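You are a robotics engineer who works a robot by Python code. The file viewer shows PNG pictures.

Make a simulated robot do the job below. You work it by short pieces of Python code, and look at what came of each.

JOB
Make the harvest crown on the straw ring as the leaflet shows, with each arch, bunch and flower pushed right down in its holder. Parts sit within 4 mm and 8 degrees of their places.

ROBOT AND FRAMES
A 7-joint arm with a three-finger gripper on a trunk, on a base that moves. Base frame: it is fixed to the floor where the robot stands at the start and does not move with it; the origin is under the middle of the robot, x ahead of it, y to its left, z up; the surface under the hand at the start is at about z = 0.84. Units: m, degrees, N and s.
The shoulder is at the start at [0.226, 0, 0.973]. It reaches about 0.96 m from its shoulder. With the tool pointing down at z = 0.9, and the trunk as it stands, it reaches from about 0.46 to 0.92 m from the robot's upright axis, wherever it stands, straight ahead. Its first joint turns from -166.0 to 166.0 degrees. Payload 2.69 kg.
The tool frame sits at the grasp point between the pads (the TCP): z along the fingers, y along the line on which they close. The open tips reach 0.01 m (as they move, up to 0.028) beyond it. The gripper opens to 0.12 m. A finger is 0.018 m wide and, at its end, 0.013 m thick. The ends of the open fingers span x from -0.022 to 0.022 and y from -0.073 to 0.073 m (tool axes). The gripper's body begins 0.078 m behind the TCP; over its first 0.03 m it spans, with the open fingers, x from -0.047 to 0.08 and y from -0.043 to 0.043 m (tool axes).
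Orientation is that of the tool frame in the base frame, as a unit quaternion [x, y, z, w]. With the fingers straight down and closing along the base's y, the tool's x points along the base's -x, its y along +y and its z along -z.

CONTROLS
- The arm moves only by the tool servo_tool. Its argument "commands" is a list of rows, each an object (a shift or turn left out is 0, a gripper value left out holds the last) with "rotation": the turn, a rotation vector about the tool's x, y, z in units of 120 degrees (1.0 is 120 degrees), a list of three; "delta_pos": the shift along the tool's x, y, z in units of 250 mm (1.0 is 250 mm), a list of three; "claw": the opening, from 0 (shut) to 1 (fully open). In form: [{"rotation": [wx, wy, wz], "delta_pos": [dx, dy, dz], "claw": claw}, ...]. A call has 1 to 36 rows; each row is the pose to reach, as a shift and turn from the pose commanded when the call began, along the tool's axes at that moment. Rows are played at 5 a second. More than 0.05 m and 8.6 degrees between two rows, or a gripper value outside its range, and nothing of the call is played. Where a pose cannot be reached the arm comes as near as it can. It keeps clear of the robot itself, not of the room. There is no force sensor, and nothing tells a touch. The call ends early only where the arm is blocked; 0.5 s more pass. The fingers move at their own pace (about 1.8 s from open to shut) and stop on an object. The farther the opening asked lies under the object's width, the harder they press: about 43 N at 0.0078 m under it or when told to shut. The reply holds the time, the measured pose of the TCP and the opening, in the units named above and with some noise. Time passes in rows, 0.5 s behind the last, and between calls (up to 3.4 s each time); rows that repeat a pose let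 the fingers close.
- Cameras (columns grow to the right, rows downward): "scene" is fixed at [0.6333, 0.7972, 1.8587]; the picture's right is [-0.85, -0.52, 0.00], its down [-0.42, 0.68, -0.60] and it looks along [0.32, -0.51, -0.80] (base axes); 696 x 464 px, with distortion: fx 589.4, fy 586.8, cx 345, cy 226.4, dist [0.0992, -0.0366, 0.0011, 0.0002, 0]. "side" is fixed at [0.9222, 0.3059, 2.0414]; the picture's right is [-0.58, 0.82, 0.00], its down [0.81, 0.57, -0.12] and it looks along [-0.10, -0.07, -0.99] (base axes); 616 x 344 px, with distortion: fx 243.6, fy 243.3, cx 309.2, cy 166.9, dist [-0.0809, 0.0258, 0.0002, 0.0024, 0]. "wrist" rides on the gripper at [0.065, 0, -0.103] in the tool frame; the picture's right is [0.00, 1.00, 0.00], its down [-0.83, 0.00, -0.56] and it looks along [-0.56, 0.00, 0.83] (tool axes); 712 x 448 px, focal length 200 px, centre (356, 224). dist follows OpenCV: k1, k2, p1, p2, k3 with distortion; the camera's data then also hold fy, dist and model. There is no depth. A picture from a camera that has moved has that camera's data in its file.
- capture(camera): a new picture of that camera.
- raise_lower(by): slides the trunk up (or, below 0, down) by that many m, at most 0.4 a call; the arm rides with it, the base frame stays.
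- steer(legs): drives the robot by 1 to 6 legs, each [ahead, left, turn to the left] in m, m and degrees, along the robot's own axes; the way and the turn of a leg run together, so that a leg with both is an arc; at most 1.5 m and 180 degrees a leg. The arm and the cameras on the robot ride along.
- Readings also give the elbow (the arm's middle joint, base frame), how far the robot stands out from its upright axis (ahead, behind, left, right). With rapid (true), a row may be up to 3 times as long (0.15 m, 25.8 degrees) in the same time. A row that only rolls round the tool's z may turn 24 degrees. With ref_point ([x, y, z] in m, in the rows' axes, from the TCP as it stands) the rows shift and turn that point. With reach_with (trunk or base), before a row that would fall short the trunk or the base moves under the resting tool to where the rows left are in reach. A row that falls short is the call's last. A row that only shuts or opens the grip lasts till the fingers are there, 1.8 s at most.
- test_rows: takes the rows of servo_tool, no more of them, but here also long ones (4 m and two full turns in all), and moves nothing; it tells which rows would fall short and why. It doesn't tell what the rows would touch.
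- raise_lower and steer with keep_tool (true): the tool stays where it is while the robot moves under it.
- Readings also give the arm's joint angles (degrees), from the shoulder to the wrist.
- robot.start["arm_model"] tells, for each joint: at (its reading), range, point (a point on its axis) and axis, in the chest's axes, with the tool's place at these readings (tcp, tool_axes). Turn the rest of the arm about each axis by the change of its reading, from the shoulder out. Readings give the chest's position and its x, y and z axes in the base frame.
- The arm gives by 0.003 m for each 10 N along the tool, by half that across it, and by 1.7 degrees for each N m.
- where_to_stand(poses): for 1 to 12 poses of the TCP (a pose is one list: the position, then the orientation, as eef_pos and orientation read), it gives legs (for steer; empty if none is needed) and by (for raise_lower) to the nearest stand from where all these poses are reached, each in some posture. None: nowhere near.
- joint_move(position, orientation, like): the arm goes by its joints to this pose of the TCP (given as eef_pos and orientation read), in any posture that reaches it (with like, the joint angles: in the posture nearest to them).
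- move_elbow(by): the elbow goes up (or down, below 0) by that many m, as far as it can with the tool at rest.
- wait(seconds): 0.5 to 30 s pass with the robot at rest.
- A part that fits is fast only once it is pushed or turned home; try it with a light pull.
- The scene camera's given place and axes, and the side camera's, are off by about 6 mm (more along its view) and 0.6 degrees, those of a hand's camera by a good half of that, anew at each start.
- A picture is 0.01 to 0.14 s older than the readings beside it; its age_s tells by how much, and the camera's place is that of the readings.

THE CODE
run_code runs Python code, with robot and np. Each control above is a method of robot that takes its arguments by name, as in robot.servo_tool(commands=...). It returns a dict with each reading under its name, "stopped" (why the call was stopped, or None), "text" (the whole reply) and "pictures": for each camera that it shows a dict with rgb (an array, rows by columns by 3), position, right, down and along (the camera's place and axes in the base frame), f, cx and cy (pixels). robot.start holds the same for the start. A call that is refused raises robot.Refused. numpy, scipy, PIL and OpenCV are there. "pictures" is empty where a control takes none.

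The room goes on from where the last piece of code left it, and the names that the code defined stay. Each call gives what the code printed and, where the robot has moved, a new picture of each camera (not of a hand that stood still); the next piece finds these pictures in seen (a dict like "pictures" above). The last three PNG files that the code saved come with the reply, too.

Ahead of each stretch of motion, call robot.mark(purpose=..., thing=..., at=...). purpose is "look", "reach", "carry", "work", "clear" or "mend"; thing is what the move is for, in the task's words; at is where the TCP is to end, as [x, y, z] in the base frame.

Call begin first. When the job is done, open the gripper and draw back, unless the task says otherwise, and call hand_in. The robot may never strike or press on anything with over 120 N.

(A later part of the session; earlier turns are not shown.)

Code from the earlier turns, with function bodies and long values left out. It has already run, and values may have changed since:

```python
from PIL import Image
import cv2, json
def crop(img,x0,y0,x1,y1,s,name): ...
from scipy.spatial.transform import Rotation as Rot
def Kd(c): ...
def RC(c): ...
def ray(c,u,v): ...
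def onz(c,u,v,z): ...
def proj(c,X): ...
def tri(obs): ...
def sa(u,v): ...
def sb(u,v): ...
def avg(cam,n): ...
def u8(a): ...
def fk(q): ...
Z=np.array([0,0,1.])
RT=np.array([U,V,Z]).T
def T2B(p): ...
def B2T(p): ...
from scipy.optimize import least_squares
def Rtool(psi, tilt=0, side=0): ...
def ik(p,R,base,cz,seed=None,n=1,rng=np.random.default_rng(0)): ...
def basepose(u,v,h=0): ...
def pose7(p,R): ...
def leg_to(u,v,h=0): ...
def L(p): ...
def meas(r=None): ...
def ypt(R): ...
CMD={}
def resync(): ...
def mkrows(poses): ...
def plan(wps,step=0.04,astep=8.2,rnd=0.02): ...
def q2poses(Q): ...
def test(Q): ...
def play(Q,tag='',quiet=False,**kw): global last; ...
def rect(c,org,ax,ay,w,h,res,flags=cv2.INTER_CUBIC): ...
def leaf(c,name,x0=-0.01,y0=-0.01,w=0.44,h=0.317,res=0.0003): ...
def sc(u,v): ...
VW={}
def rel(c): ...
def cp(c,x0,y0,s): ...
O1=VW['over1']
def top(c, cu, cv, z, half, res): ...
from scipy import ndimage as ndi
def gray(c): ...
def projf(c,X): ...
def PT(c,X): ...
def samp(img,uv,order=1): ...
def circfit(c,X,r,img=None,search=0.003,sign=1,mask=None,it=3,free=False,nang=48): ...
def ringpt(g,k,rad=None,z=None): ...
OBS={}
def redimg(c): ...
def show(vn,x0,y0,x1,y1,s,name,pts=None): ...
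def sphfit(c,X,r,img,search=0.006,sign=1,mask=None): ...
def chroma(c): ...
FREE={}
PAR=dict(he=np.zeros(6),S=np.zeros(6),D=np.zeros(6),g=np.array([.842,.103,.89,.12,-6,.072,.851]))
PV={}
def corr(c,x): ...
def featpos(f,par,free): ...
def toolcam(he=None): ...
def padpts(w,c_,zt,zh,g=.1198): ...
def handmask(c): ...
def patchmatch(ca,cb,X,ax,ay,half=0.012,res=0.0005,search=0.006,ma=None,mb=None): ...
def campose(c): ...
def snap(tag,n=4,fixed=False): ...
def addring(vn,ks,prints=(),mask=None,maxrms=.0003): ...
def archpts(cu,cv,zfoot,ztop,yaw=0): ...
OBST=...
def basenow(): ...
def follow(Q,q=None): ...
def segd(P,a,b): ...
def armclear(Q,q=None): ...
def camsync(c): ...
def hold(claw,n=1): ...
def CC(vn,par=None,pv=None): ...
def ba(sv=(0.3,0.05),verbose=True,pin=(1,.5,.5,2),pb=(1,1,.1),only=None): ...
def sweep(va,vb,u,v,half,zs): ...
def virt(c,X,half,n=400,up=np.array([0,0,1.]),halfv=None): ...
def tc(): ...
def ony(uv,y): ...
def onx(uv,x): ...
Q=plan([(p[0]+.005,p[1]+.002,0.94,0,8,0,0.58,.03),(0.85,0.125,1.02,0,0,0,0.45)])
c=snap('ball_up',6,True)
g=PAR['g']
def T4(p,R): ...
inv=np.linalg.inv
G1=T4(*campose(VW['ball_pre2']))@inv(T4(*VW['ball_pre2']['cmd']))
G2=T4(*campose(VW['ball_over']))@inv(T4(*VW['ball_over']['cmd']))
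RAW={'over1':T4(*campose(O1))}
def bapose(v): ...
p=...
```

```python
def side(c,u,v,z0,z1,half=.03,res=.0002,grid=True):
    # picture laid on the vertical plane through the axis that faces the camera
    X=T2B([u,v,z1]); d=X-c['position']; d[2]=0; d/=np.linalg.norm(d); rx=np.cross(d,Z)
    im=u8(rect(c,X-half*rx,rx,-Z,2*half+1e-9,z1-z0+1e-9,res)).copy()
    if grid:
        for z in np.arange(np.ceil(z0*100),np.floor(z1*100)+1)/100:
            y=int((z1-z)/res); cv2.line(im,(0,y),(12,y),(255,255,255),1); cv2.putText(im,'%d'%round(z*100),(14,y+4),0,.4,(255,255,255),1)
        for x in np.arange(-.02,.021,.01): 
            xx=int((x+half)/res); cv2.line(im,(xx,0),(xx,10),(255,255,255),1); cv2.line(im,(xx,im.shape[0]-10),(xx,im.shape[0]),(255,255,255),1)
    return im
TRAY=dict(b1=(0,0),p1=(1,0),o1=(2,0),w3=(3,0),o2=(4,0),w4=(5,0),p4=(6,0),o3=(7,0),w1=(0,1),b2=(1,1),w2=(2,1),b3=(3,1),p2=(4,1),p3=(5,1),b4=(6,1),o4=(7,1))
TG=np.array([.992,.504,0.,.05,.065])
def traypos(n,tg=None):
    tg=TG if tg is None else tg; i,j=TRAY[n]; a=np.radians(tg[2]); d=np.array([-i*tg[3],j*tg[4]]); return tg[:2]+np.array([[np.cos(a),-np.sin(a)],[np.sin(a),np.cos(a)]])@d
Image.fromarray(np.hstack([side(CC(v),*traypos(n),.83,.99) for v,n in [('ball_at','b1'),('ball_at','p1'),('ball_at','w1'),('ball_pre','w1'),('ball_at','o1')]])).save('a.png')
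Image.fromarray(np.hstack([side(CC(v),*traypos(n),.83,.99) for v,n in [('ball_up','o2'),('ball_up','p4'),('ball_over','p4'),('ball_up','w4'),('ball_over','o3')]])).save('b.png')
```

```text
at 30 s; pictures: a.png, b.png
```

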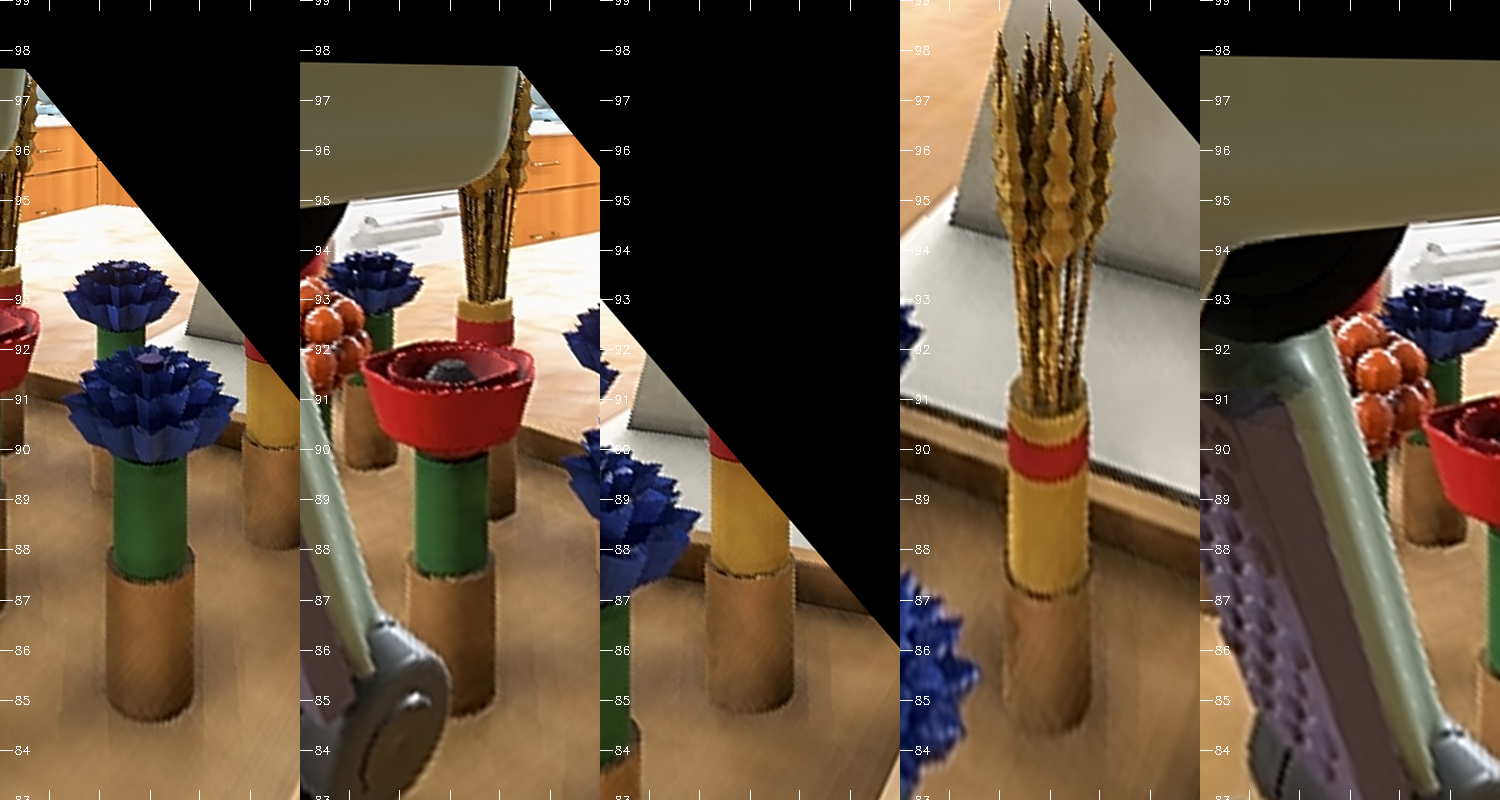

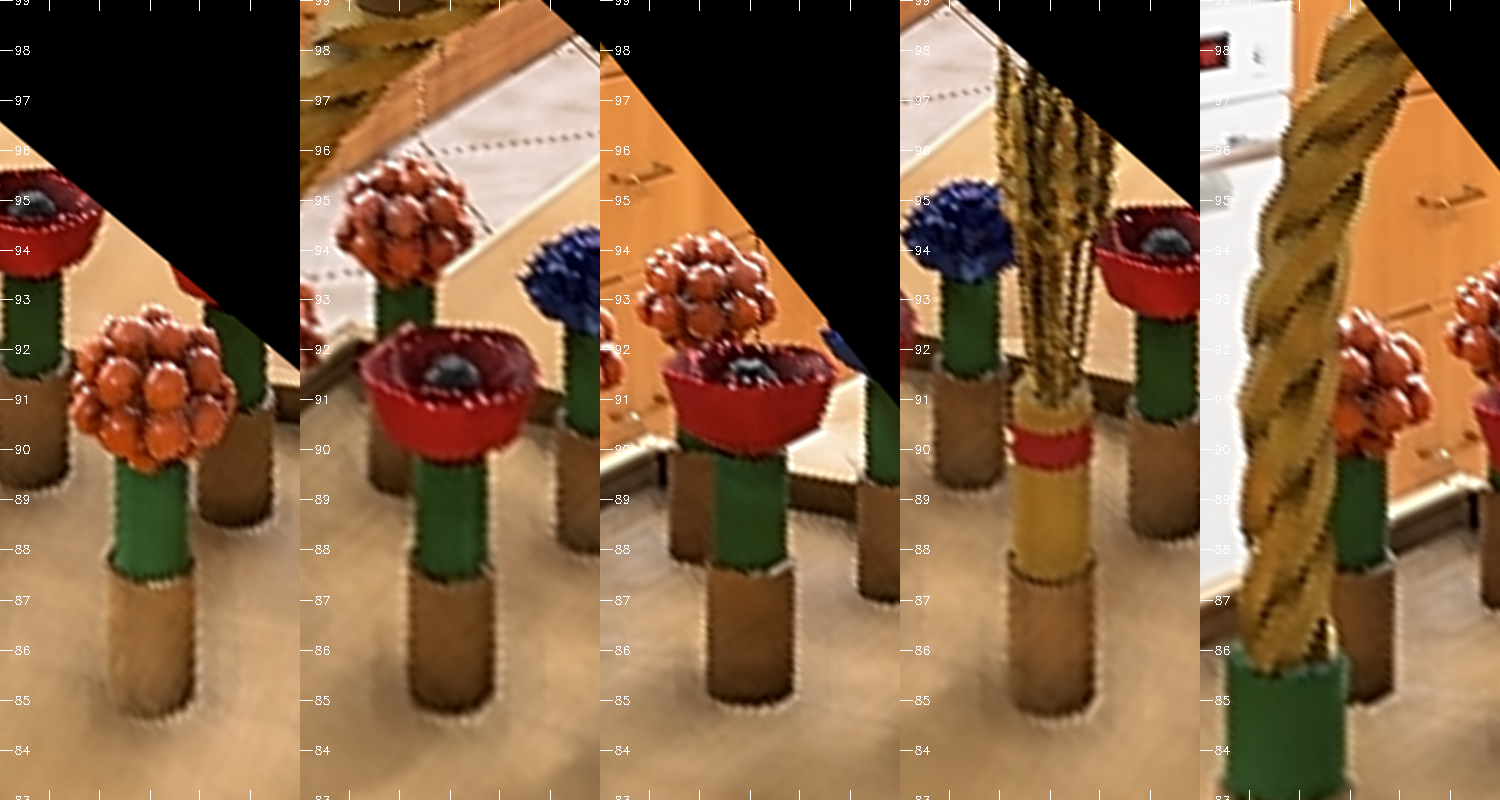

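```python
T=RAW['ball_up']; CMD['p']=T[:3,3]+T2B([-.0010,-.0017,-.0022]); CMD['R']=Rot.from_rotvec(T2B([-.03,-.13,-.03]),degrees=True).as_matrix()@T[:3,:3]
ZT=.878   # top of the tray's holders
def partsph(kind):
    # spheres about the axis, z from the holder's top
    if kind in 'pbo': return np.array([[0,0,-.018,.005],[0,0,-.008,.005],[0,0,.005,.0075],[0,0,.016,.0075]]+[[.008*np.cos(a),.008*np.sin(a),.033,.0095] for a in np.arange(6)*np.pi/3]+([[0,0,.037,.011]] if kind=='o' else []))
    if kind=='w': return np.array([[0,0,-.018,.005],[0,0,-.008,.005]]+[[0,0,z,.0085] for z in (.005,.016,.027,.04,.05)]+[[0,0,z,.013] for z in (.062,.074,.086,.097)])
    if kind=='t': return np.array([[0,0,z,.012] for z in (.01,.022,.034,.046)]+[[0,0,.065,.018],[0,0,.08,.024],[0,0,.095,.028]])
def placed(kind,p): s=partsph(kind).copy(); s[:,:3]+=p; return s
for n in TRAY: OBST[n]=np.r_[placed(n[0],np.r_[traypos(n),ZT]),[[*traypos(n),.869,.009]]]
OBST['top']=placed('t',[.643,.37,.852])
OBST['leaf']=np.array([[.913+.144*t,v,1.107-.258*t,.004] for t in np.linspace(0,1,25) for v in (.634,.66,.7,.75)])
OBST['ringh']=np.array([[*ringpt(PAR['g'],k)[:2],PAR['g'][2]-.011,.011] for k in range(16)])
OBST['ball']=np.array([[.84,.104,.875,.028]])
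def handboxes(g):
    tip=.028-.018*(g/.12)**3; h=g/2; b=[]
    for s,xs in((-1,[(-.009,.009)]),(1,[(-.022,-.004),(.004,.022)])):
        for x0,x1 in xs:
            for y0,y1,z0,z1,e in [(h,h+.013,tip-.05,tip,0),(h+.002,h+.022,tip-.068,tip-.048,.003),(min(h+.002,(h+.024)/2),max(h+.02,(h+.02+.043)/2),-.06,tip-.066,.001),(min(h+.004,.02),max(.043,(h+.02+.043)/2),-.08,-.06,.001)]:
                b.append([x0-e,x1+e,min(s*y0,s*y1),max(s*y0,s*y1),min(z0,z1),max(z0,z1)])
    b.append([-.047,.08,-.043,.043,-.108,-.078]); b.append([-.06,.09,-.05,.05,-.24,-.108]); return np.array(b)
def clear(Q,held=None,skip=(),sub=3,verbose=True,start=True):
    names=[k for k in OBST if k not in skip]; P=np.concatenate([OBST[k] for k in names]); who=np.concatenate([[k]*len(OBST[k]) for k in names])
    QQ=np.r_[hold(CMD['claw']),Q] if start else np.array(Q); t=np.linspace(0,len(QQ)-1,sub*(len(QQ)-1)+1); QQ=np.array([np.interp(t,np.arange(len(QQ)),QQ[:,k]) for k in range(7)]).T
    out=[]
    for q in QQ:
        R=RT.T@Rtool(*q[3:6]); X=(P[:,:3]-q[:3])@R; b=handboxes(q[6]*.12 if held is None else held[1])
        d=np.linalg.norm(np.maximum(np.maximum(b[:,0::2]-X[:,None],X[:,None]-b[:,1::2]),0),axis=2).min(1)-P[:,3]
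        dp=np.full(len(P),1.) if held is None else (np.linalg.norm(X[:,None]-held[0][:,:3],axis=2)-held[0][:,3]).min(1)-P[:,3]
        out.append((d.min(),who[d.argmin()],dp.min(),who[dp.argmin()]))
    i=int(np.argmin([o[0] for o in out])); j=int(np.argmin([o[2] for o in out]))
    if verbose: print('hand %.3f (%s, row %.1f)'%(out[i][0],out[i][1],t[i]),'' if held is None else 'part %.3f (%s, row %.1f)'%(out[j][2],out[j][3],t[j]),'rows',len(Q))
    return out
def flow(wps,r=0.06,vmax=0.045,v0=0.02,v1=0.015,acc=0.012,astep=8.2,start=None):
    """rounded path through waypoints (u,v,z,psi,tilt,side,claw[,corner radius])"""
    pts=[hold(CMD['claw'])[0] if start is None else np.array(start,float)]; rs=[0]
    for w in wps: pts.append(np.r_[w[:6],pts[-1][6] if len(w)<7 or w[6] is None else w[6]].astype(float)); rs.append(w[7] if len(w)>7 else r)
    pts=np.array(pts); ln=np.linalg.norm(np.diff(pts[:,:3],axis=0),axis=1)+1e-9; C=[pts[0]]
    for i in range(1,len(pts)-1):
        fa=min(rs[i]/ln[i-1],1. if i==1 else .5); fb=min(rs[i]/ln[i],1. if i==len(pts)-2 else .5)
        a=pts[i]+(pts[i-1]-pts[i])*fa; b=pts[i]+(pts[i+1]-pts[i])*fb
        C+=[(1-t)**2*a+2*t*(1-t)*pts[i]+t*t*b for t in np.linspace(0,1,12)]
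    C=np.array(C+[pts[-1]]); D_=[C[0]]
    for a,b in zip(C[:-1],C[1:]):
        n=int(max(np.linalg.norm((b-a)[:3])/.002,np.linalg.norm((b-a)[3:6])/1))+1; D_+=[a+(b-a)*k/n for k in range(1,n+1)]
    C=np.array(D_); ds=np.linalg.norm(np.diff(C[:,:3],axis=0),axis=1); s=np.cumsum(ds)-ds/2
    v=np.minimum(vmax,np.minimum(np.sqrt(v0**2+2*acc*s),np.sqrt(v1**2+2*acc*(ds.sum()-s))))
    dt=np.maximum(ds/v,np.linalg.norm(np.diff(C[:,3:6],axis=0),axis=1)/astep)+1e-9; tt=np.r_[0,np.cumsum(dt)]; n=max(1,int(np.ceil(tt[-1]-1e-4))); ts=np.linspace(0,tt[-1],n+1)[1:]
    return np.array([np.interp(ts,tt,C[:,k]) for k in range(7)]).T
u,v=traypos('p1')
Q=flow([(0.99,0.27,1.05,0,0,0,.42,.09),(0.99,0.47,1.05,0,0,0,.40),(u,v,1.01,0,0,0,.40,.03),(u,v,0.965,0,0,0,.40)])
clear(Q); F=armclear(Q)
Q2=flow([(u,v,0.917,0,0,0,.40)],start=Q[-1]); clear(Q2,skip=('p1',),start=False); F2=armclear(Q2,F[-1][0])
```

```text
hand 0.023 (p1, row 13.0)  rows 13
arm clearance 0.061 at row 12; max ik err 0.0000; end q [ 32. 115. -93.  85. -65.  90.  52.] elbow [0.7  0.24 1.19]
hand 0.012 (b2, row 0.7)  rows 3
arm clearance 0.031 at row 2; max ik err 0.0000; end q [ 32. 112. -96.  88. -68.  86.  54.] elbow [0.7  0.23 1.17]
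at 30 s; pictures: none, as the robot has not moved
```

```python
robot.mark(purpose='reach',thing='poppy',at=L(T2B([u,v,0.917])))
play(Q,'p1_pre'); c=snap('p1_pre',6,True)
Image.fromarray(np.hstack([side(CC('p1_pre'),*traypos(n),.80,.96) for n in ('p1','b1','b2','w1','o1')])).save('a.png')
```

```text
p1_pre t 33.4 n 13 uvz [0.9413 0.505  0.968 ] err [-0.7  1.   3. ] ang [ 0.2  0.3 -0.1] gap 0.0488 q [31.9, 112.4, -89.4, 84.5, -67.5, 92.9, 53.2] el [0.71 0.24 1.17] cz 1.0332
snap p1_pre tcp [0.9412 0.5042 0.9671] dev [-0.79  0.2   2.12] [-0.04  0.33  0.12]
at 33 s; pictures: scene, wrist, side, a.png
```

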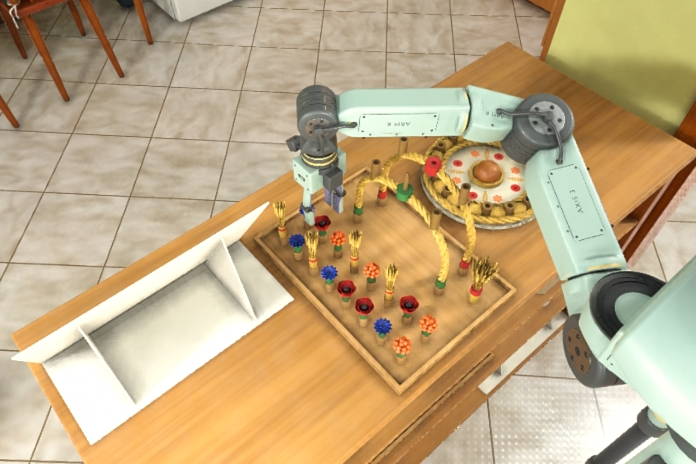

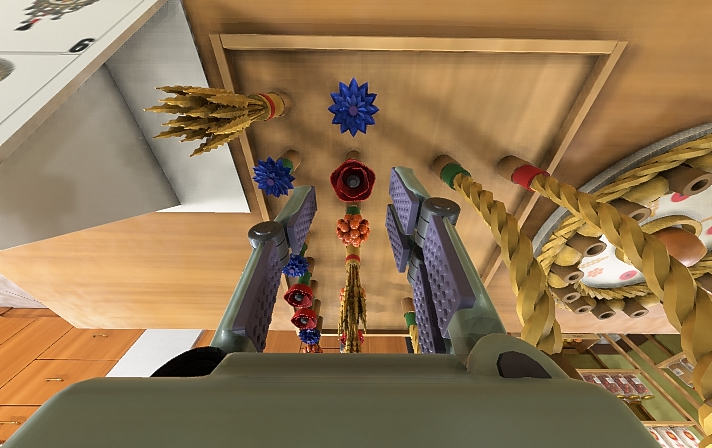

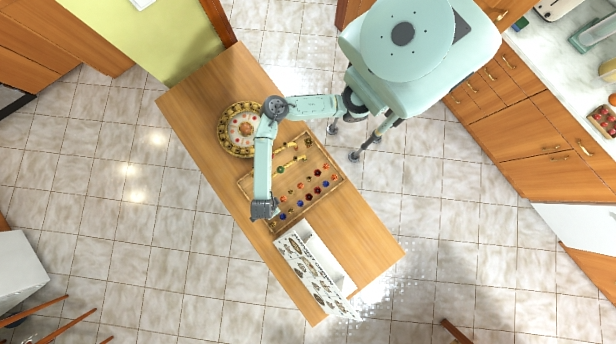

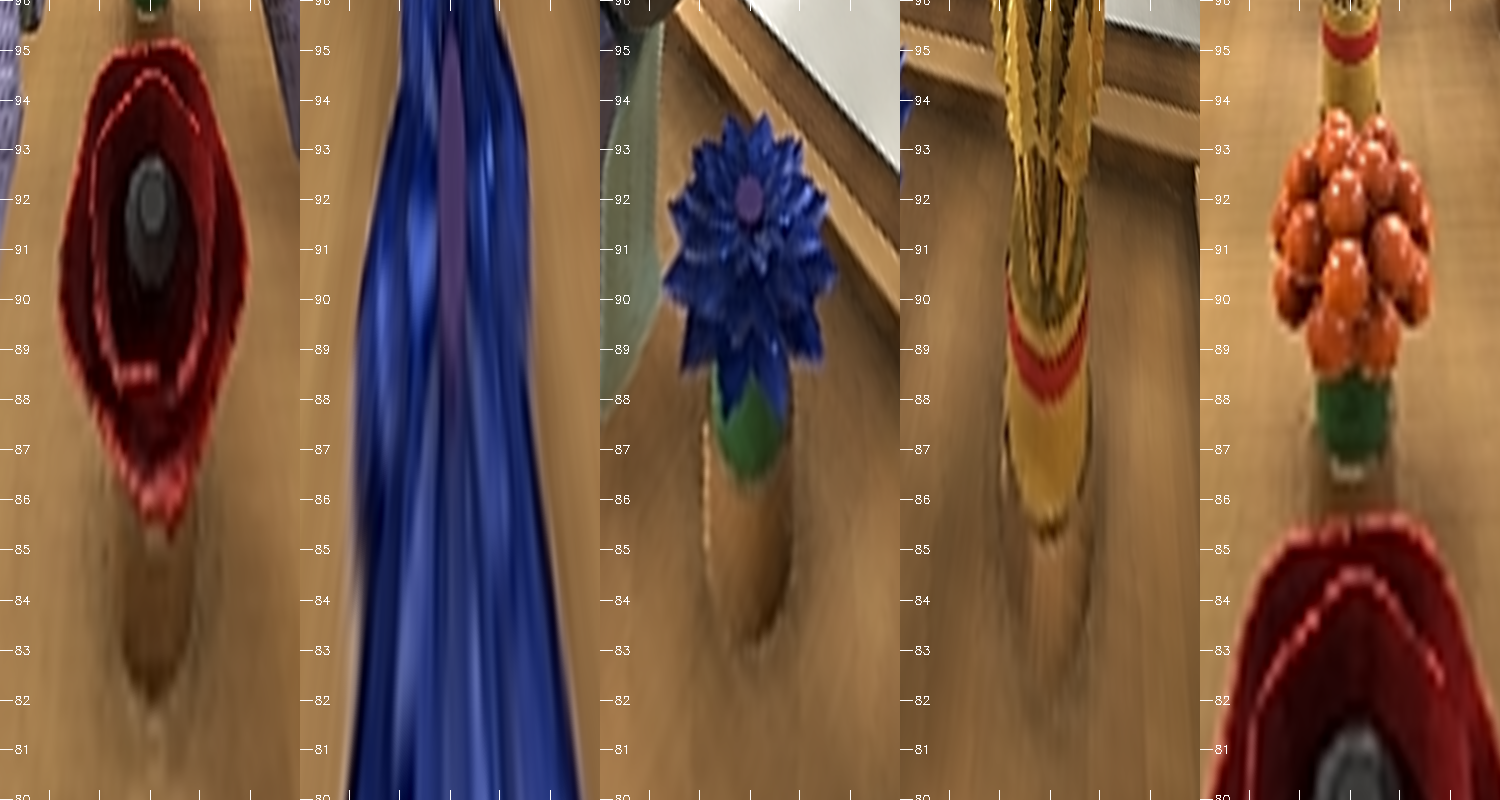

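```python
def topx(c,u,v,z,half=.025,res=.000125):
    im=u8(top(c,u,v,z,half,res)).copy(); n=im.shape[0]
    for a,b in (((n//2,0),(n//2,n)),((0,n//2),(n,n//2))): 
        ov=im.copy(); cv2.line(ov,a,b,(0,255,255),1); im=cv2.addWeighted(ov,.5,im,.5,0)
    return im
Image.fromarray(np.vstack([np.hstack([topx(CC(vn),*traypos(n),z) for n,z in (('p1',.917),('b1',.919),('b2',.919),('o1',.915))]) for vn in ('p1_pre','over1')])).save('a.png')
Q2=flow([(u,v,0.917,0,0,0,.40)]); F2=armclear(Q2)
```

```text
arm clearance 0.027 at row 2; max ik err 0.0000; end q [ 33. 109. -92.  88. -71.  89.  55.] elbow [0.71 0.23 1.15]
at 33 s; pictures: a.png
```

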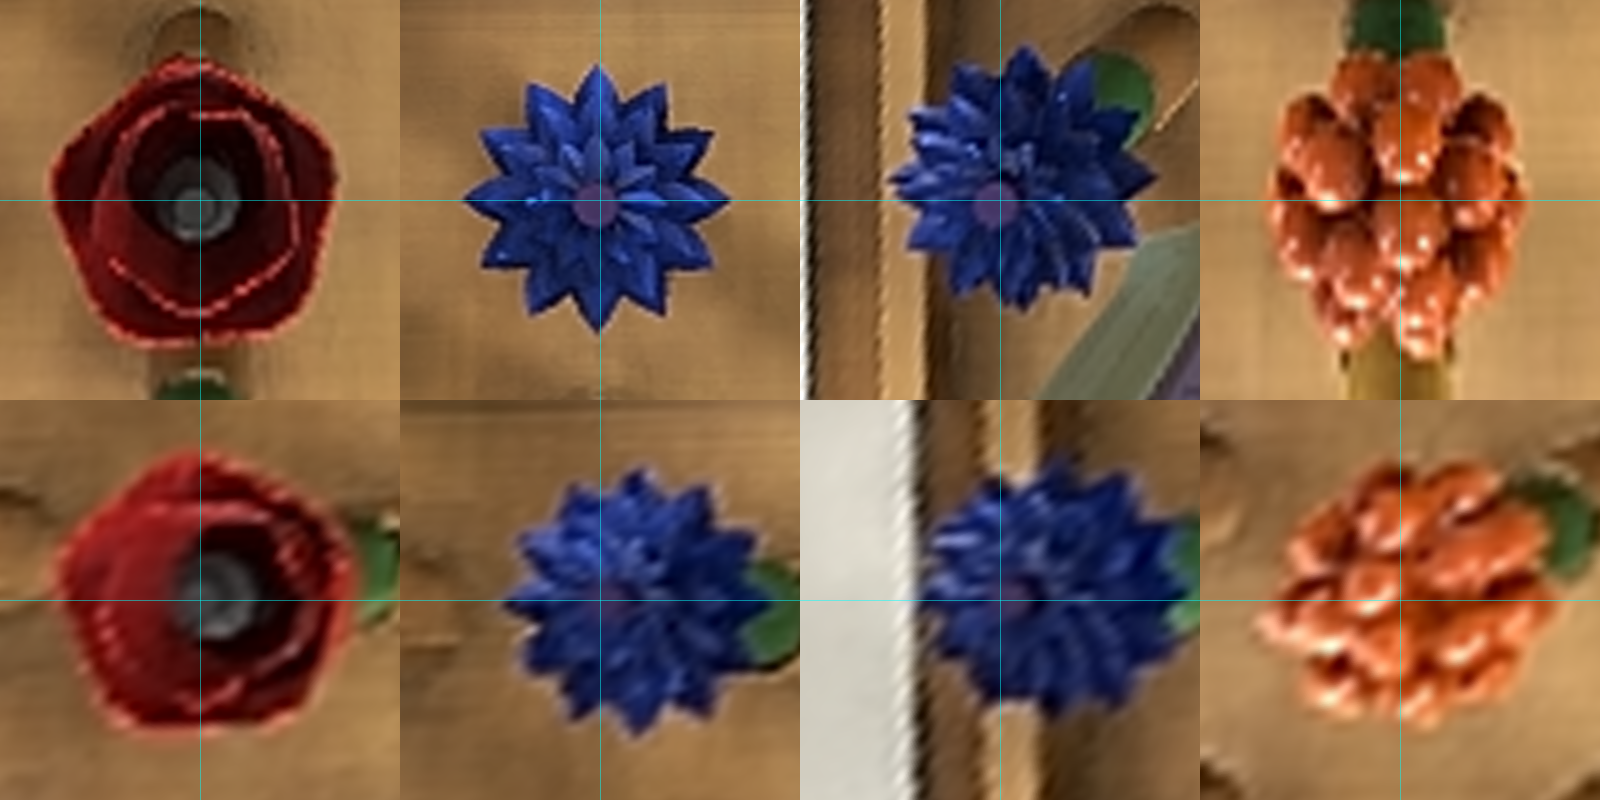

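```python
Q2=flow([(u,v+.0005,0.915,0,0,0,.40)]); play(Q2,'p1_at'); c=snap('p1_at',4)
play(hold(0.24),'p1_grip'); c2=snap('p1_grip',4,True)
def wcrop(c,s=5,box=(296,120,416,270)): return np.array(Image.fromarray(u8(c['rgb'])).crop(box).resize((int((box[2]-box[0])*s),int((box[3]-box[1])*s)),Image.LANCZOS))
Image.fromarray(np.hstack([wcrop(c,6),wcrop(c2,6)])).save('a.png')
```

```text
p1_at t 34.5 n 3 uvz [0.9431 0.5055 0.9178] err [1.1 1.  2.8] ang [ 0.1  0.5 -0.1] gap 0.0488 q [32.0, 109.0, -92.6, 87.3, -70.6, 88.7, 54.5] el [0.71 0.23 1.15] cz 1.0332
snap p1_at tcp [0.9423 0.5069 0.9165] dev [0.31 2.36 1.53] [-0.    0.43  0.14]
p1_grip t 35.6 n 1 uvz [0.9423 0.5061 0.9178] err [0.3 1.6 2.8] ang [ 0.1  0.5 -0.1] gap 0.0337 q [32.0, 109.1, -92.5, 87.3, -70.5, 88.8, 54.5] el [0.71 0.23 1.15] cz 1.0332
snap p1_grip tcp [0.9424 0.5054 0.9173] dev [0.36 0.94 2.3 ] [0.14 0.4  0.14]
at 36 s; pictures: scene, wrist, side, a.png
```

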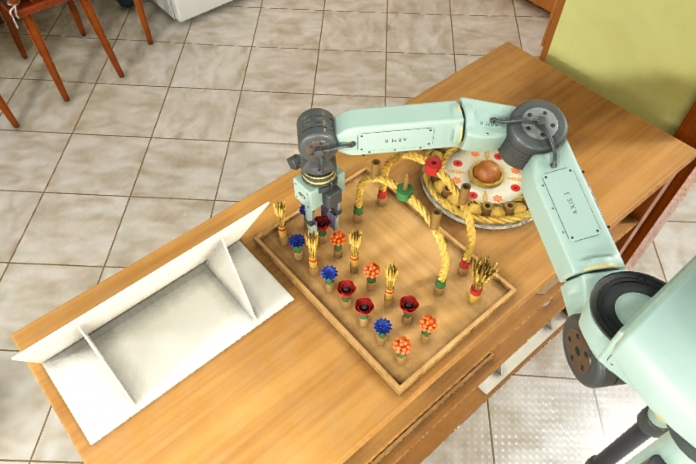

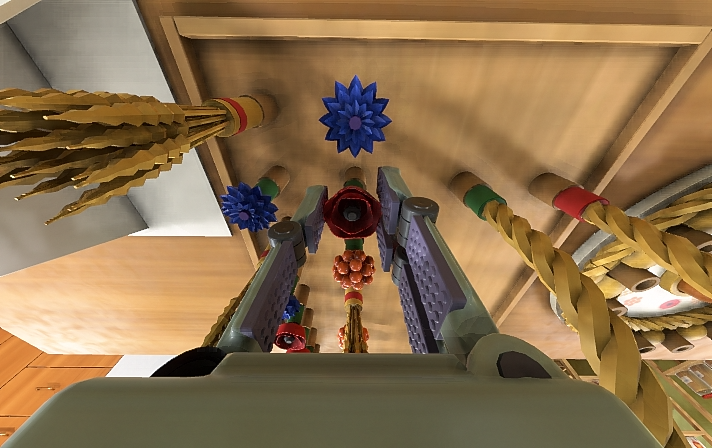

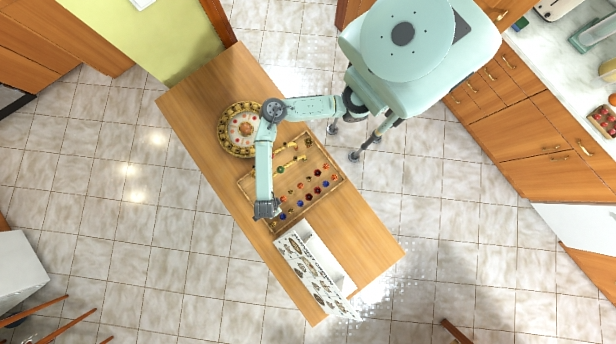

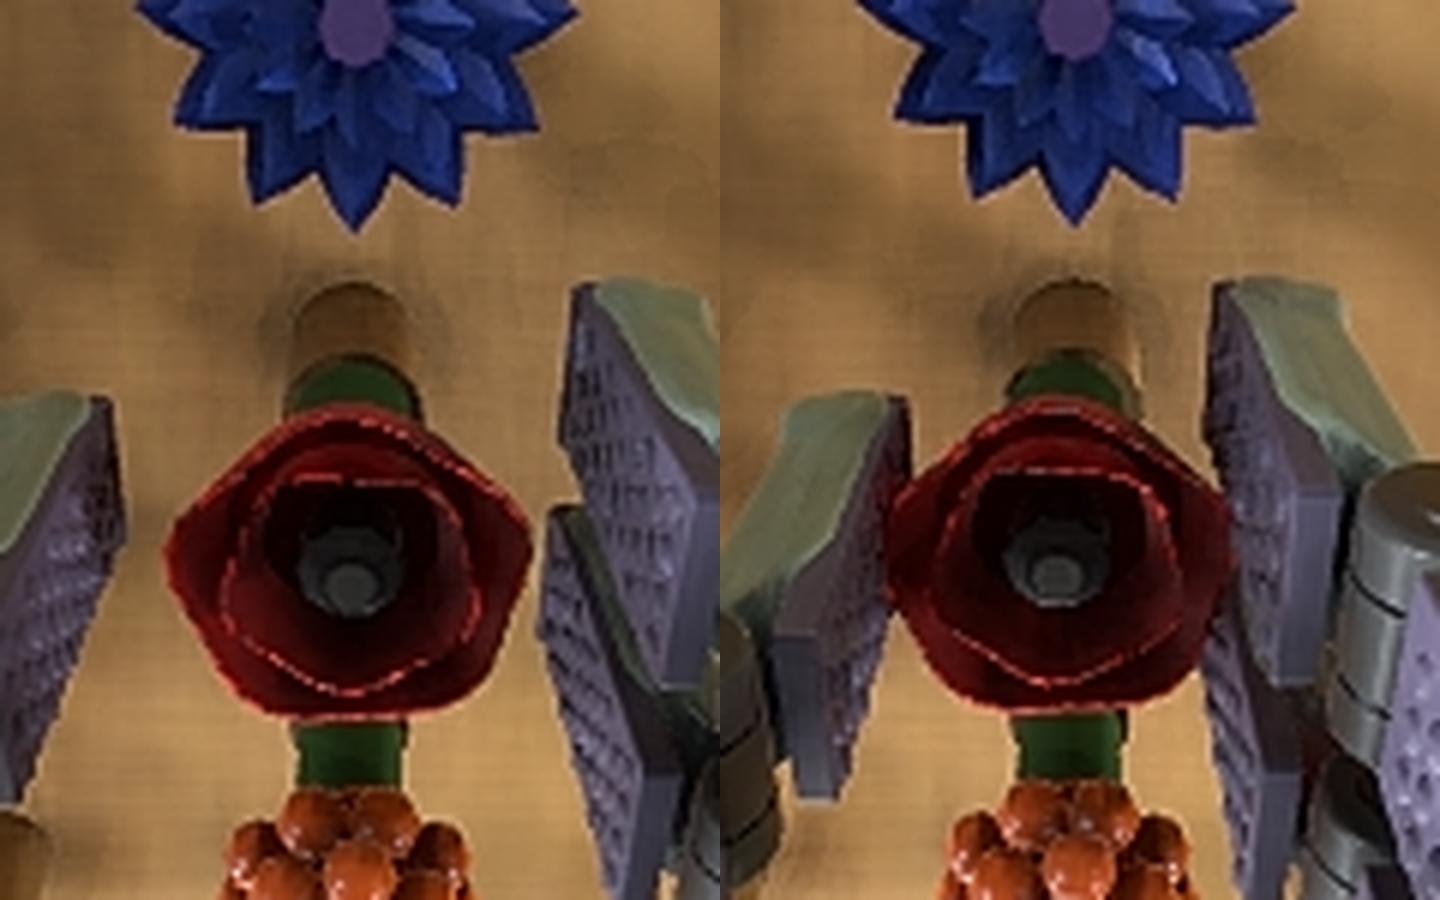

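```python
def heldsph(kind,zgrip):
    s=partsph(kind).copy(); s[:,2]=zgrip-s[:,2]; return s
h=ringpt(PAR['g'],1); print(h)
p=B2T(CMD['p']); del OBST['p1']
Q=flow([(p[0],p[1],1.0,0,0,0,None,.035),(0.99,0.46,1.025,0,0,0,None,.04),(0.99,0.27,1.025,0,0,0),(h[0],h[1],1.0,0,0,0,None,.03),(h[0],h[1],0.965,0,0,0)],v0=.012)
print(Q[:5,:3]); clear(Q,(heldsph('p',.039),.034)); F=armclear(Q)
robot.mark(purpose='carry',thing='poppy',at=L(T2B([h[0],h[1],0.930])))
play(Q,'p1_over'); c=snap('p1_over',8,True)
Image.fromarray(wcrop(c,9,(296,120,416,250))).save('a.png'); crop(u8(c['S']['rgb']),410,90,490,170,10,'b.png')
```

```text
[0.9549 0.1392 0.8911]
[[0.942  0.5045 0.9327]
 [0.942  0.5045 0.9621]
 [0.9513 0.4959 0.9998]
 [0.9782 0.4672 1.0189]
 [0.9899 0.4254 1.0249]]
hand 0.015 (w1, row 0.0) part 0.012 (ringh, row 13.0) rows 13
arm clearance 0.036 at row 0; max ik err 0.0000; end q [ 61. 108. -89.  71. -73.  97.  11.] elbow [0.6  0.1  1.15]
p1_over t 38.7 n 13 uvz [0.9568 0.1397 0.9666] err [1.9 0.4 1.6] ang [ 0.1  0.5 -0.1] gap 0.0337 q [60.0, 108.2, -89.0, 70.0, -73.1, 97.4, 11.1] el [0.6  0.1  1.15] cz 1.0332
snap p1_over tcp [0.9566 0.1404 0.9663] dev [1.63 1.17 1.31] [-0.01  0.33  0.12]
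at 39 s; pictures: scene, wrist, side, a.png, b.png
```

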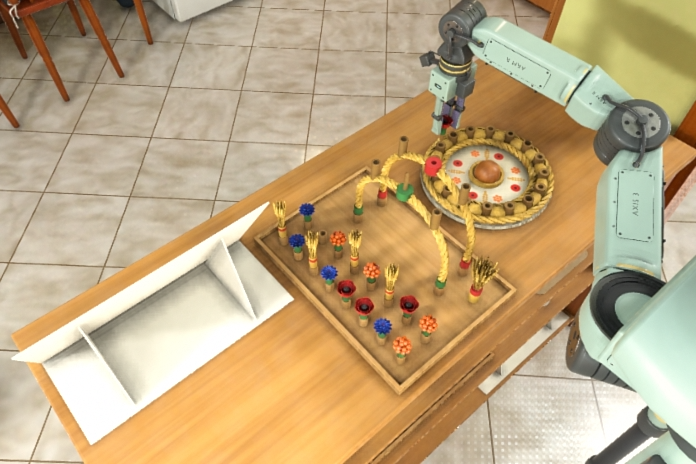

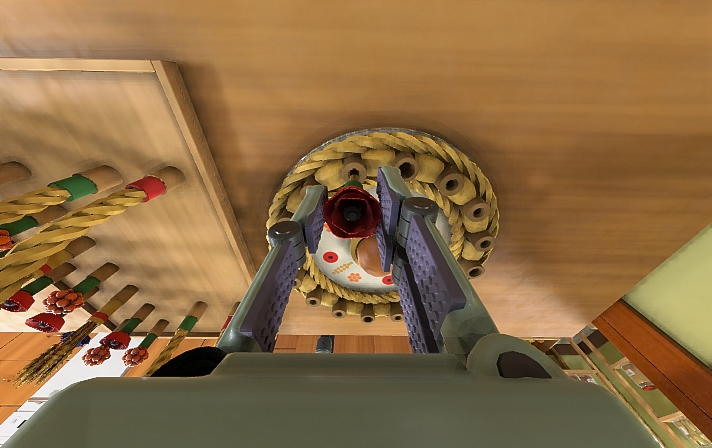

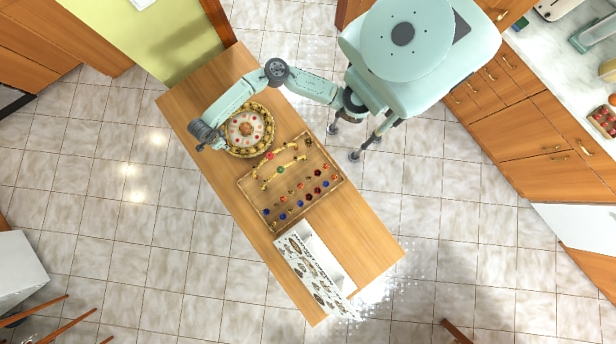

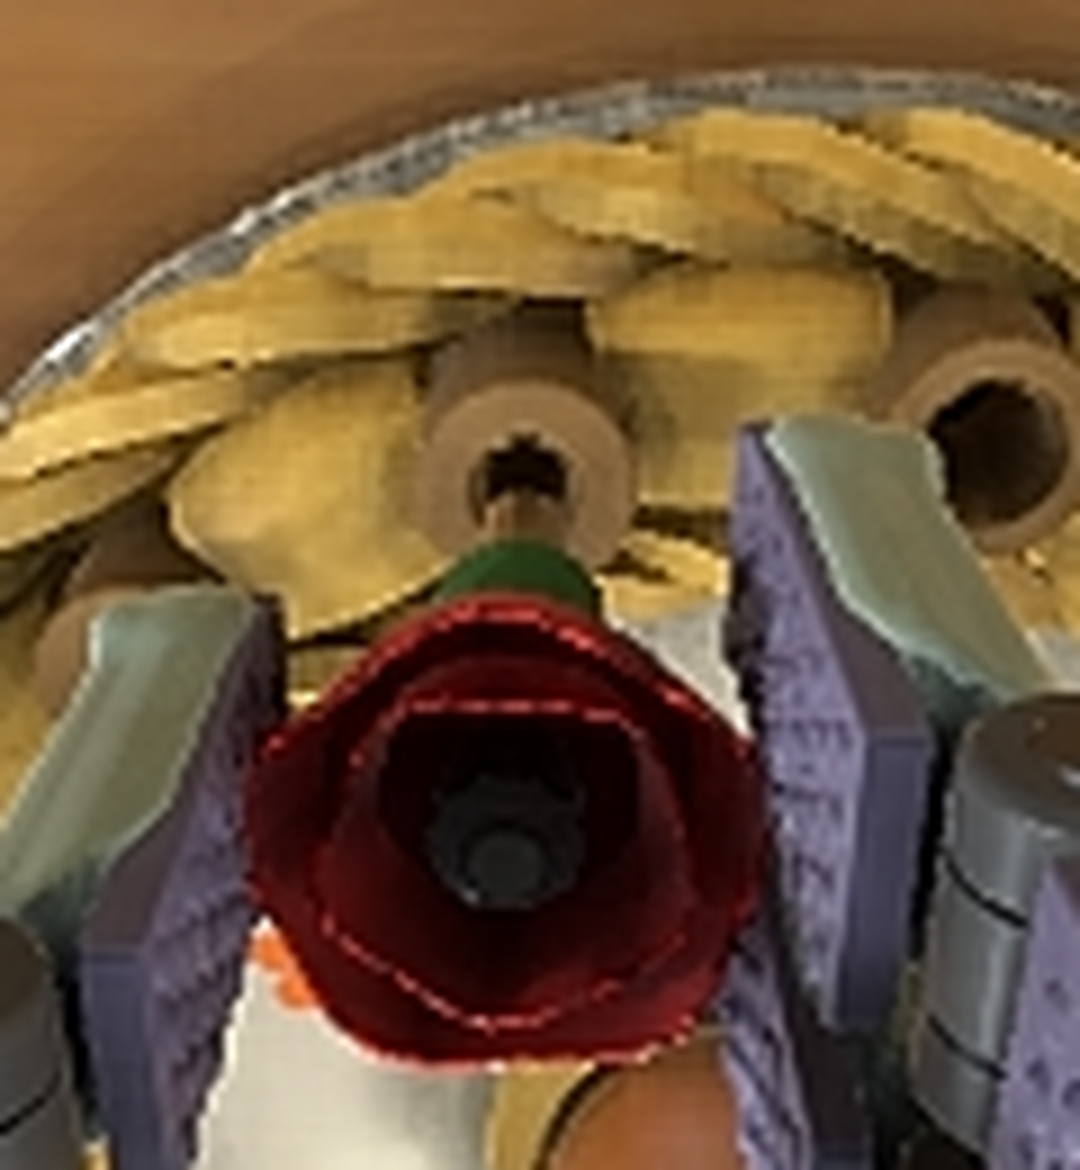

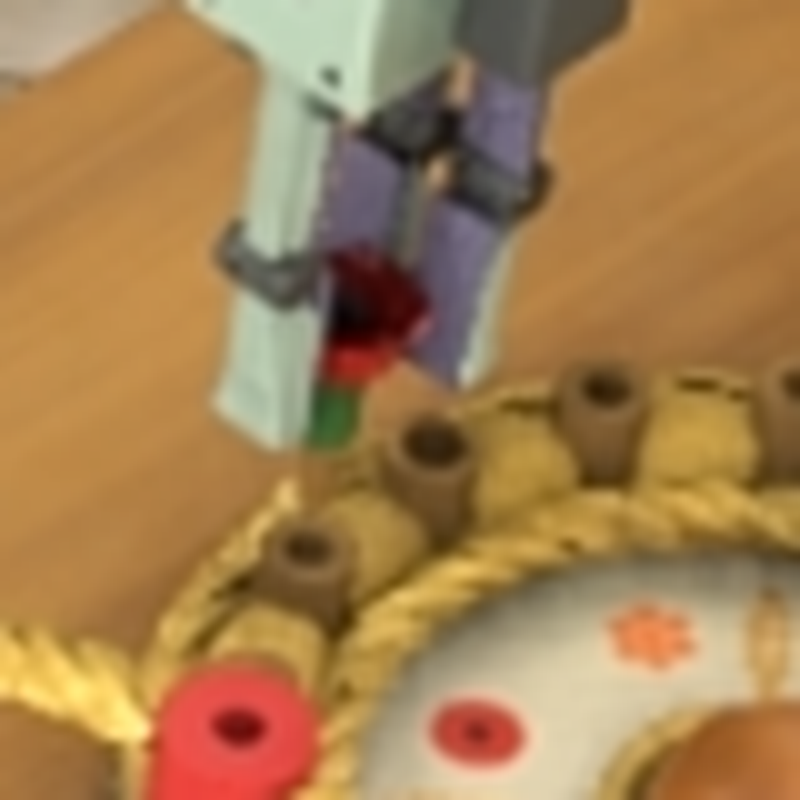

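```python
def fingermask(c):
    im=np.asarray(c['rgb'],np.float32); R_,G_,B_=im[...,0],im[...,1],im[...,2]
    m=(B_>R_*1.0)|((G_>R_*.97)&(B_<G_*.97)&(G_>R_))
    m[350:]=True
    return ndi.binary_dilation(ndi.binary_opening(m,iterations=1),iterations=2)
def pnp(vn,pts=None,verbose=True,sv=(1.2,.15)):
    """pose of the view from features already in OBS"""
    fs=[f for (v,f) in OBS if v==vn]; X=np.array([featpos(f,PAR,FREE) for f in fs]); uv=np.array([OBS[(vn,f)] for f in fs])
    def r_(x):
        e=((PT(CC(vn,pv={vn:x}),X)-uv)/.12).ravel(); e=np.sign(e)*np.sqrt(8*(np.sqrt(1+e*e/4)-1)); return np.r_[e,x/np.repeat(sv,3)]
    o=least_squares(r_,np.zeros(6)); PV[vn]=o.x; p,R=bapose(vn); c=VW[vn]; c['ptrue']=B2T(p); c['Rtrue']=R
    e=PT(CC(vn),X)-uv
    if verbose: print('pnp',vn,len(fs),'rms %.2f'%np.sqrt((e**2).mean()),'pv',o.x.round(2),'tcp',B2T(p),'dev',(B2T(p-c['cmd'][0])*1000).round(2),B2T(Rot.from_matrix(R@c['cmd'][1].T).as_rotvec(degrees=True)).round(2))
    return B2T(p),RT.T@R
def green(c):
    im=np.asarray(c['rgb'],np.float32); return (im[...,1]-im[...,0])/(im.sum(2)+30)
def toolview(c):
    t=tc(); t['rgb']=c['rgb']; return t
def arcfit(c,z,r,img,x0=0,y0=0,amax=65,sign=1,search=.003,fixr=True):
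    """front arc of a circle in the tool plane z; img is high inside for sign=1; returns centre x,y"""
    t=toolview(c); a=np.radians(np.linspace(-amax,amax,31)); D_=np.stack([np.cos(a),np.sin(a),0*a],-1); X=np.array([x0,y0,z],float)
    for it in range(3):
        s_=search if it==0 else .0015; tt=np.linspace(-s_,s_,61); uv=projf(t,X+D_[:,None]*(r+tt)[None,:,None])
        gr=-ndi.gaussian_filter1d(samp(img,uv,3)*sign,3,axis=1,order=1); k=gr[:,3:-3].argmax(1)+3; b=tt[k]; A=D_[:,:2]; w0=np.clip(gr[np.arange(31),k]/np.percentile(gr.max(1),70),0,1); ww=w0
        for j in range(8):
            s=np.linalg.lstsq(A*ww[:,None],b*ww,rcond=None)[0]; res=b-A@s; ww=w0/np.sqrt(1+(res/.0002)**2)
        X[:2]+=s
    return X,np.median(abs(res))
vn='p1_over'; c=VW[vn]; fm=fingermask(c)
addring(vn,[0,15,14,13,12,6,7,8,9,10],[5],mask=fm); ptrue,Rtrue=pnp(vn)
def onzt(uv,z):
    o,r=ray(tc(),*uv); return (o+r*(z-o[2])/r[2])
f=cp(None,296,120,9)
print('hole in tool',(ringpt(PAR['g'],1)-ptrue)@Rtrue*1000, projf(tc(),(ringpt(PAR['g'],1)-ptrue)@Rtrue),f(522,478))
print('collar',arcfit(c,.0393,.00725,green(c),amax=55))
print('boss',onzt(f(503,866)[1:],.0003)*1000)
for z in (.055,.06,.065): print('tip',z,onzt(f(524,492)[1:],z)*1000,onzt(f(484,525)[1:],z)*1000,onzt(f(566,525)[1:],z)*1000)
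for vv in ('p1_at','p1_grip'): print(vv,arcfit(VW[vv],.0393,.00725,green(VW[vv]),amax=55))
```

```text
p1_over  0(-1.3,0.2 r7.4) 15(-1.5,0.4 r5.7) 14(-1.5,0.3 r5.8) 13(-1.6,0.4 r5.7) 12(-1.7,0.6 r7.6) 6(-1.1,1.1 r5.4) 7(-0.9,1.4 r5.5) 8(-1.4,1.0 r7.3) 9(-1.2,0.7 r5.4) p5(-1.3,0.9)
pnp p1_over 10 rms 0.09 pv [ 0.3  -1.27 -0.31 -0.06  0.08 -0.12] tcp [0.9577 0.1399 0.9659] dev [2.75 0.71 0.93] [-0.01  0.39  0.26]
hole in tool [-2.2406  0.6801 74.891 ] [354.0708 174.1838] (None, 353.55555555555554, 172.66666666666666)
collar (array([-0.0011,  0.    ,  0.0393]), np.float64(0.00010227630580198564))
boss [-0.8531 -0.4729  0.3   ]
tip 0.055 [ 4.903   0.5169 55.    ] [ 1.7894 -3.0868 55.    ] [ 1.8559  4.3291 55.    ]
tip 0.06 [ 3.0977  0.4911 60.    ] [-0.1155 -3.2278 60.    ] [-0.0469  4.4252 60.    ]
tip 0.065 [ 1.2923  0.4653 65.    ] [-2.0204 -3.3688 65.    ] [-1.9496  4.5212 65.    ]
p1_at (array([-0.0007,  0.0012,  0.0393]), np.float64(9.475409935389014e-05))
p1_grip (array([-0.0008, -0.0002,  0.0393]), np.float64(0.00014758632152379569))
at 39 s; pictures: none, as the robot has not moved
```

```python
def circ(X,r,n=60): a=np.linspace(0,2*np.pi,n); return np.array(X)+r*np.stack([np.cos(a),np.sin(a),0*a],-1)
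def overlay(c,curves,box,s):
    im=np.array(Image.fromarray(u8(c['rgb'])).crop(box).resize((int((box[2]-box[0])*s),int((box[3]-box[1])*s)),Image.BICUBIC))
    for uv,col in curves:
        q=((np.array(uv)-box[:2]+.5)*s-.5); cv2.polylines(im,[(q*16).astype(np.int32)],False,col,1,cv2.LINE_AA,4)
    return im
def ringcurves(vn):
    cc=CC(vn); return [(PT(cc,circ(ringpt(PAR['g'],k),r_)),(0,255,255)) for k in range(16) for r_ in ((.0075 if k%4==0 else .0056),.0112)]
Image.fromarray(overlay(c,ringcurves(vn),(320,140,500,290),8)).save('a.png')
```

```text
at 39 s; pictures: a.png
```

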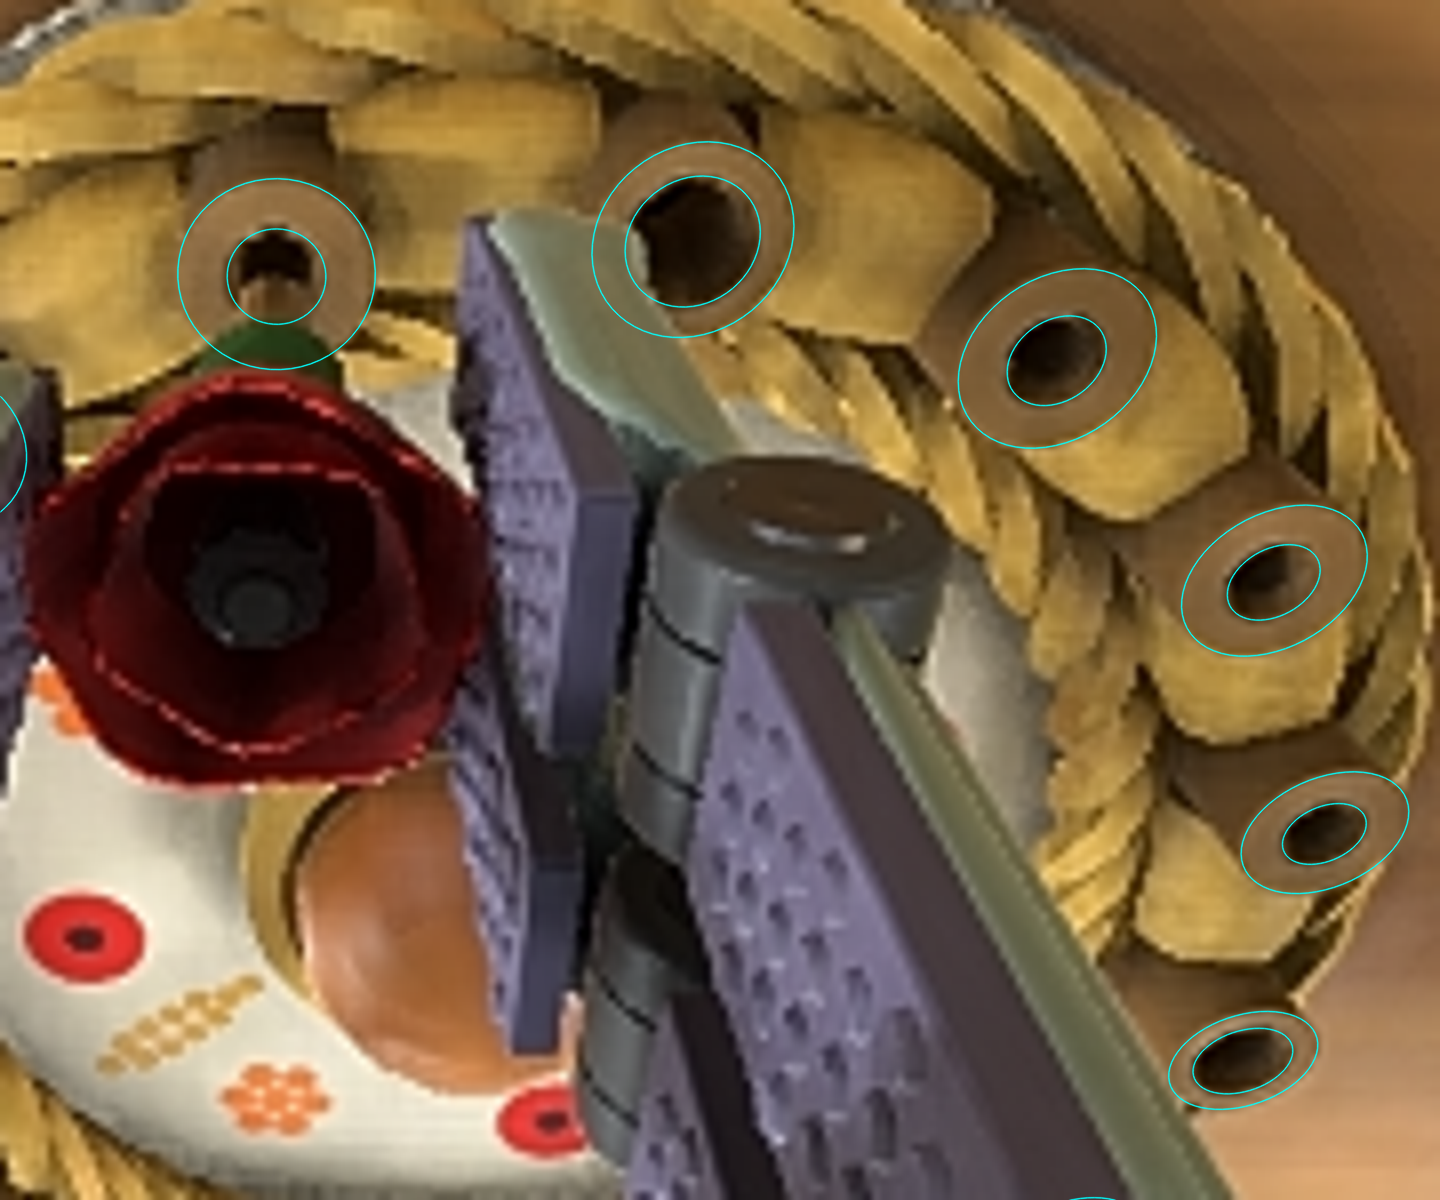

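```python
def at(d=(0,0,0),claw=None):
    q=hold(CMD['claw'] if claw is None else claw)[0]; q[:3]+=d; return q
def look(tag,k,ks=None,prints=(1,5,9,13),zc=.0393,n=6,fixed=False):
    c=snap(tag,n,fixed); fm=fingermask(c); addring(tag,ks if ks is not None else [j for j in range(16) if j!=k],prints,mask=fm); p,R=pnp(tag)
    hl=(ringpt(PAR['g'],k)-p)@R; X,e=arcfit(c,zc,.00725,green(c),amax=50); print('  hole in tool',(hl*1000).round(2),'collar',(X*1000).round(2),round(e*1000,2)); return c
KS=[0,15,14,13,12,6,7,8,9,10]
Q=np.array([at((-.0008,.0002,-.008)),at((-.0008,.0002,-.018)),at((-.0008,.0002,-.031))]); play(Q,'p1_in')
c=look('p1_in',1,KS,[5]); Image.fromarray(wcrop(c,9,(296,130,416,250))).save('a.png')
```

```text
p1_in t 39.7 n 3 uvz [0.9562 0.1408 0.9343] err [2.1 1.4 0.3] ang [ 0.1  0.5 -0.1] gap 0.0337 q [61.0, 106.0, -90.4, 72.7, -74.6, 94.7, 12.2] el [0.6  0.1  1.13] cz 1.0332
snap p1_in tcp [0.9559 0.1393 0.9334] dev [ 1.79 -0.18 -0.59] [-0.06  0.41  0.08]
p1_in  0(-0.9,-0.7 r7.4) 15(-0.9,-0.4 r5.8) 14(-1.2,-0.3 r5.8) 13(-1.2,-0.3 r5.7) 12(-1.3,-0.3 r7.7) 6(-0.3,0.4 r5.5) 7(-0.7,0.5 r5.4) 8(-0.7,0.3 r7.4) 9(-0.9,0.3 r5.4) 10X(0.8,5.6 r12.2) p5(-0.4,-0.1)
pnp p1_in 10 rms 0.09 pv [-0.73 -0.43 -0.4   0.02  0.1  -0.21] tcp [0.9565 0.1398 0.9335] dev [ 2.39  0.35 -0.52] [-0.03  0.39  0.3 ]
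  hole in tool [-1.31  0.52 42.43] collar [-1.34 -0.19 39.3 ] 0.06
at 40 s; pictures: scene, wrist, side, a.png
```

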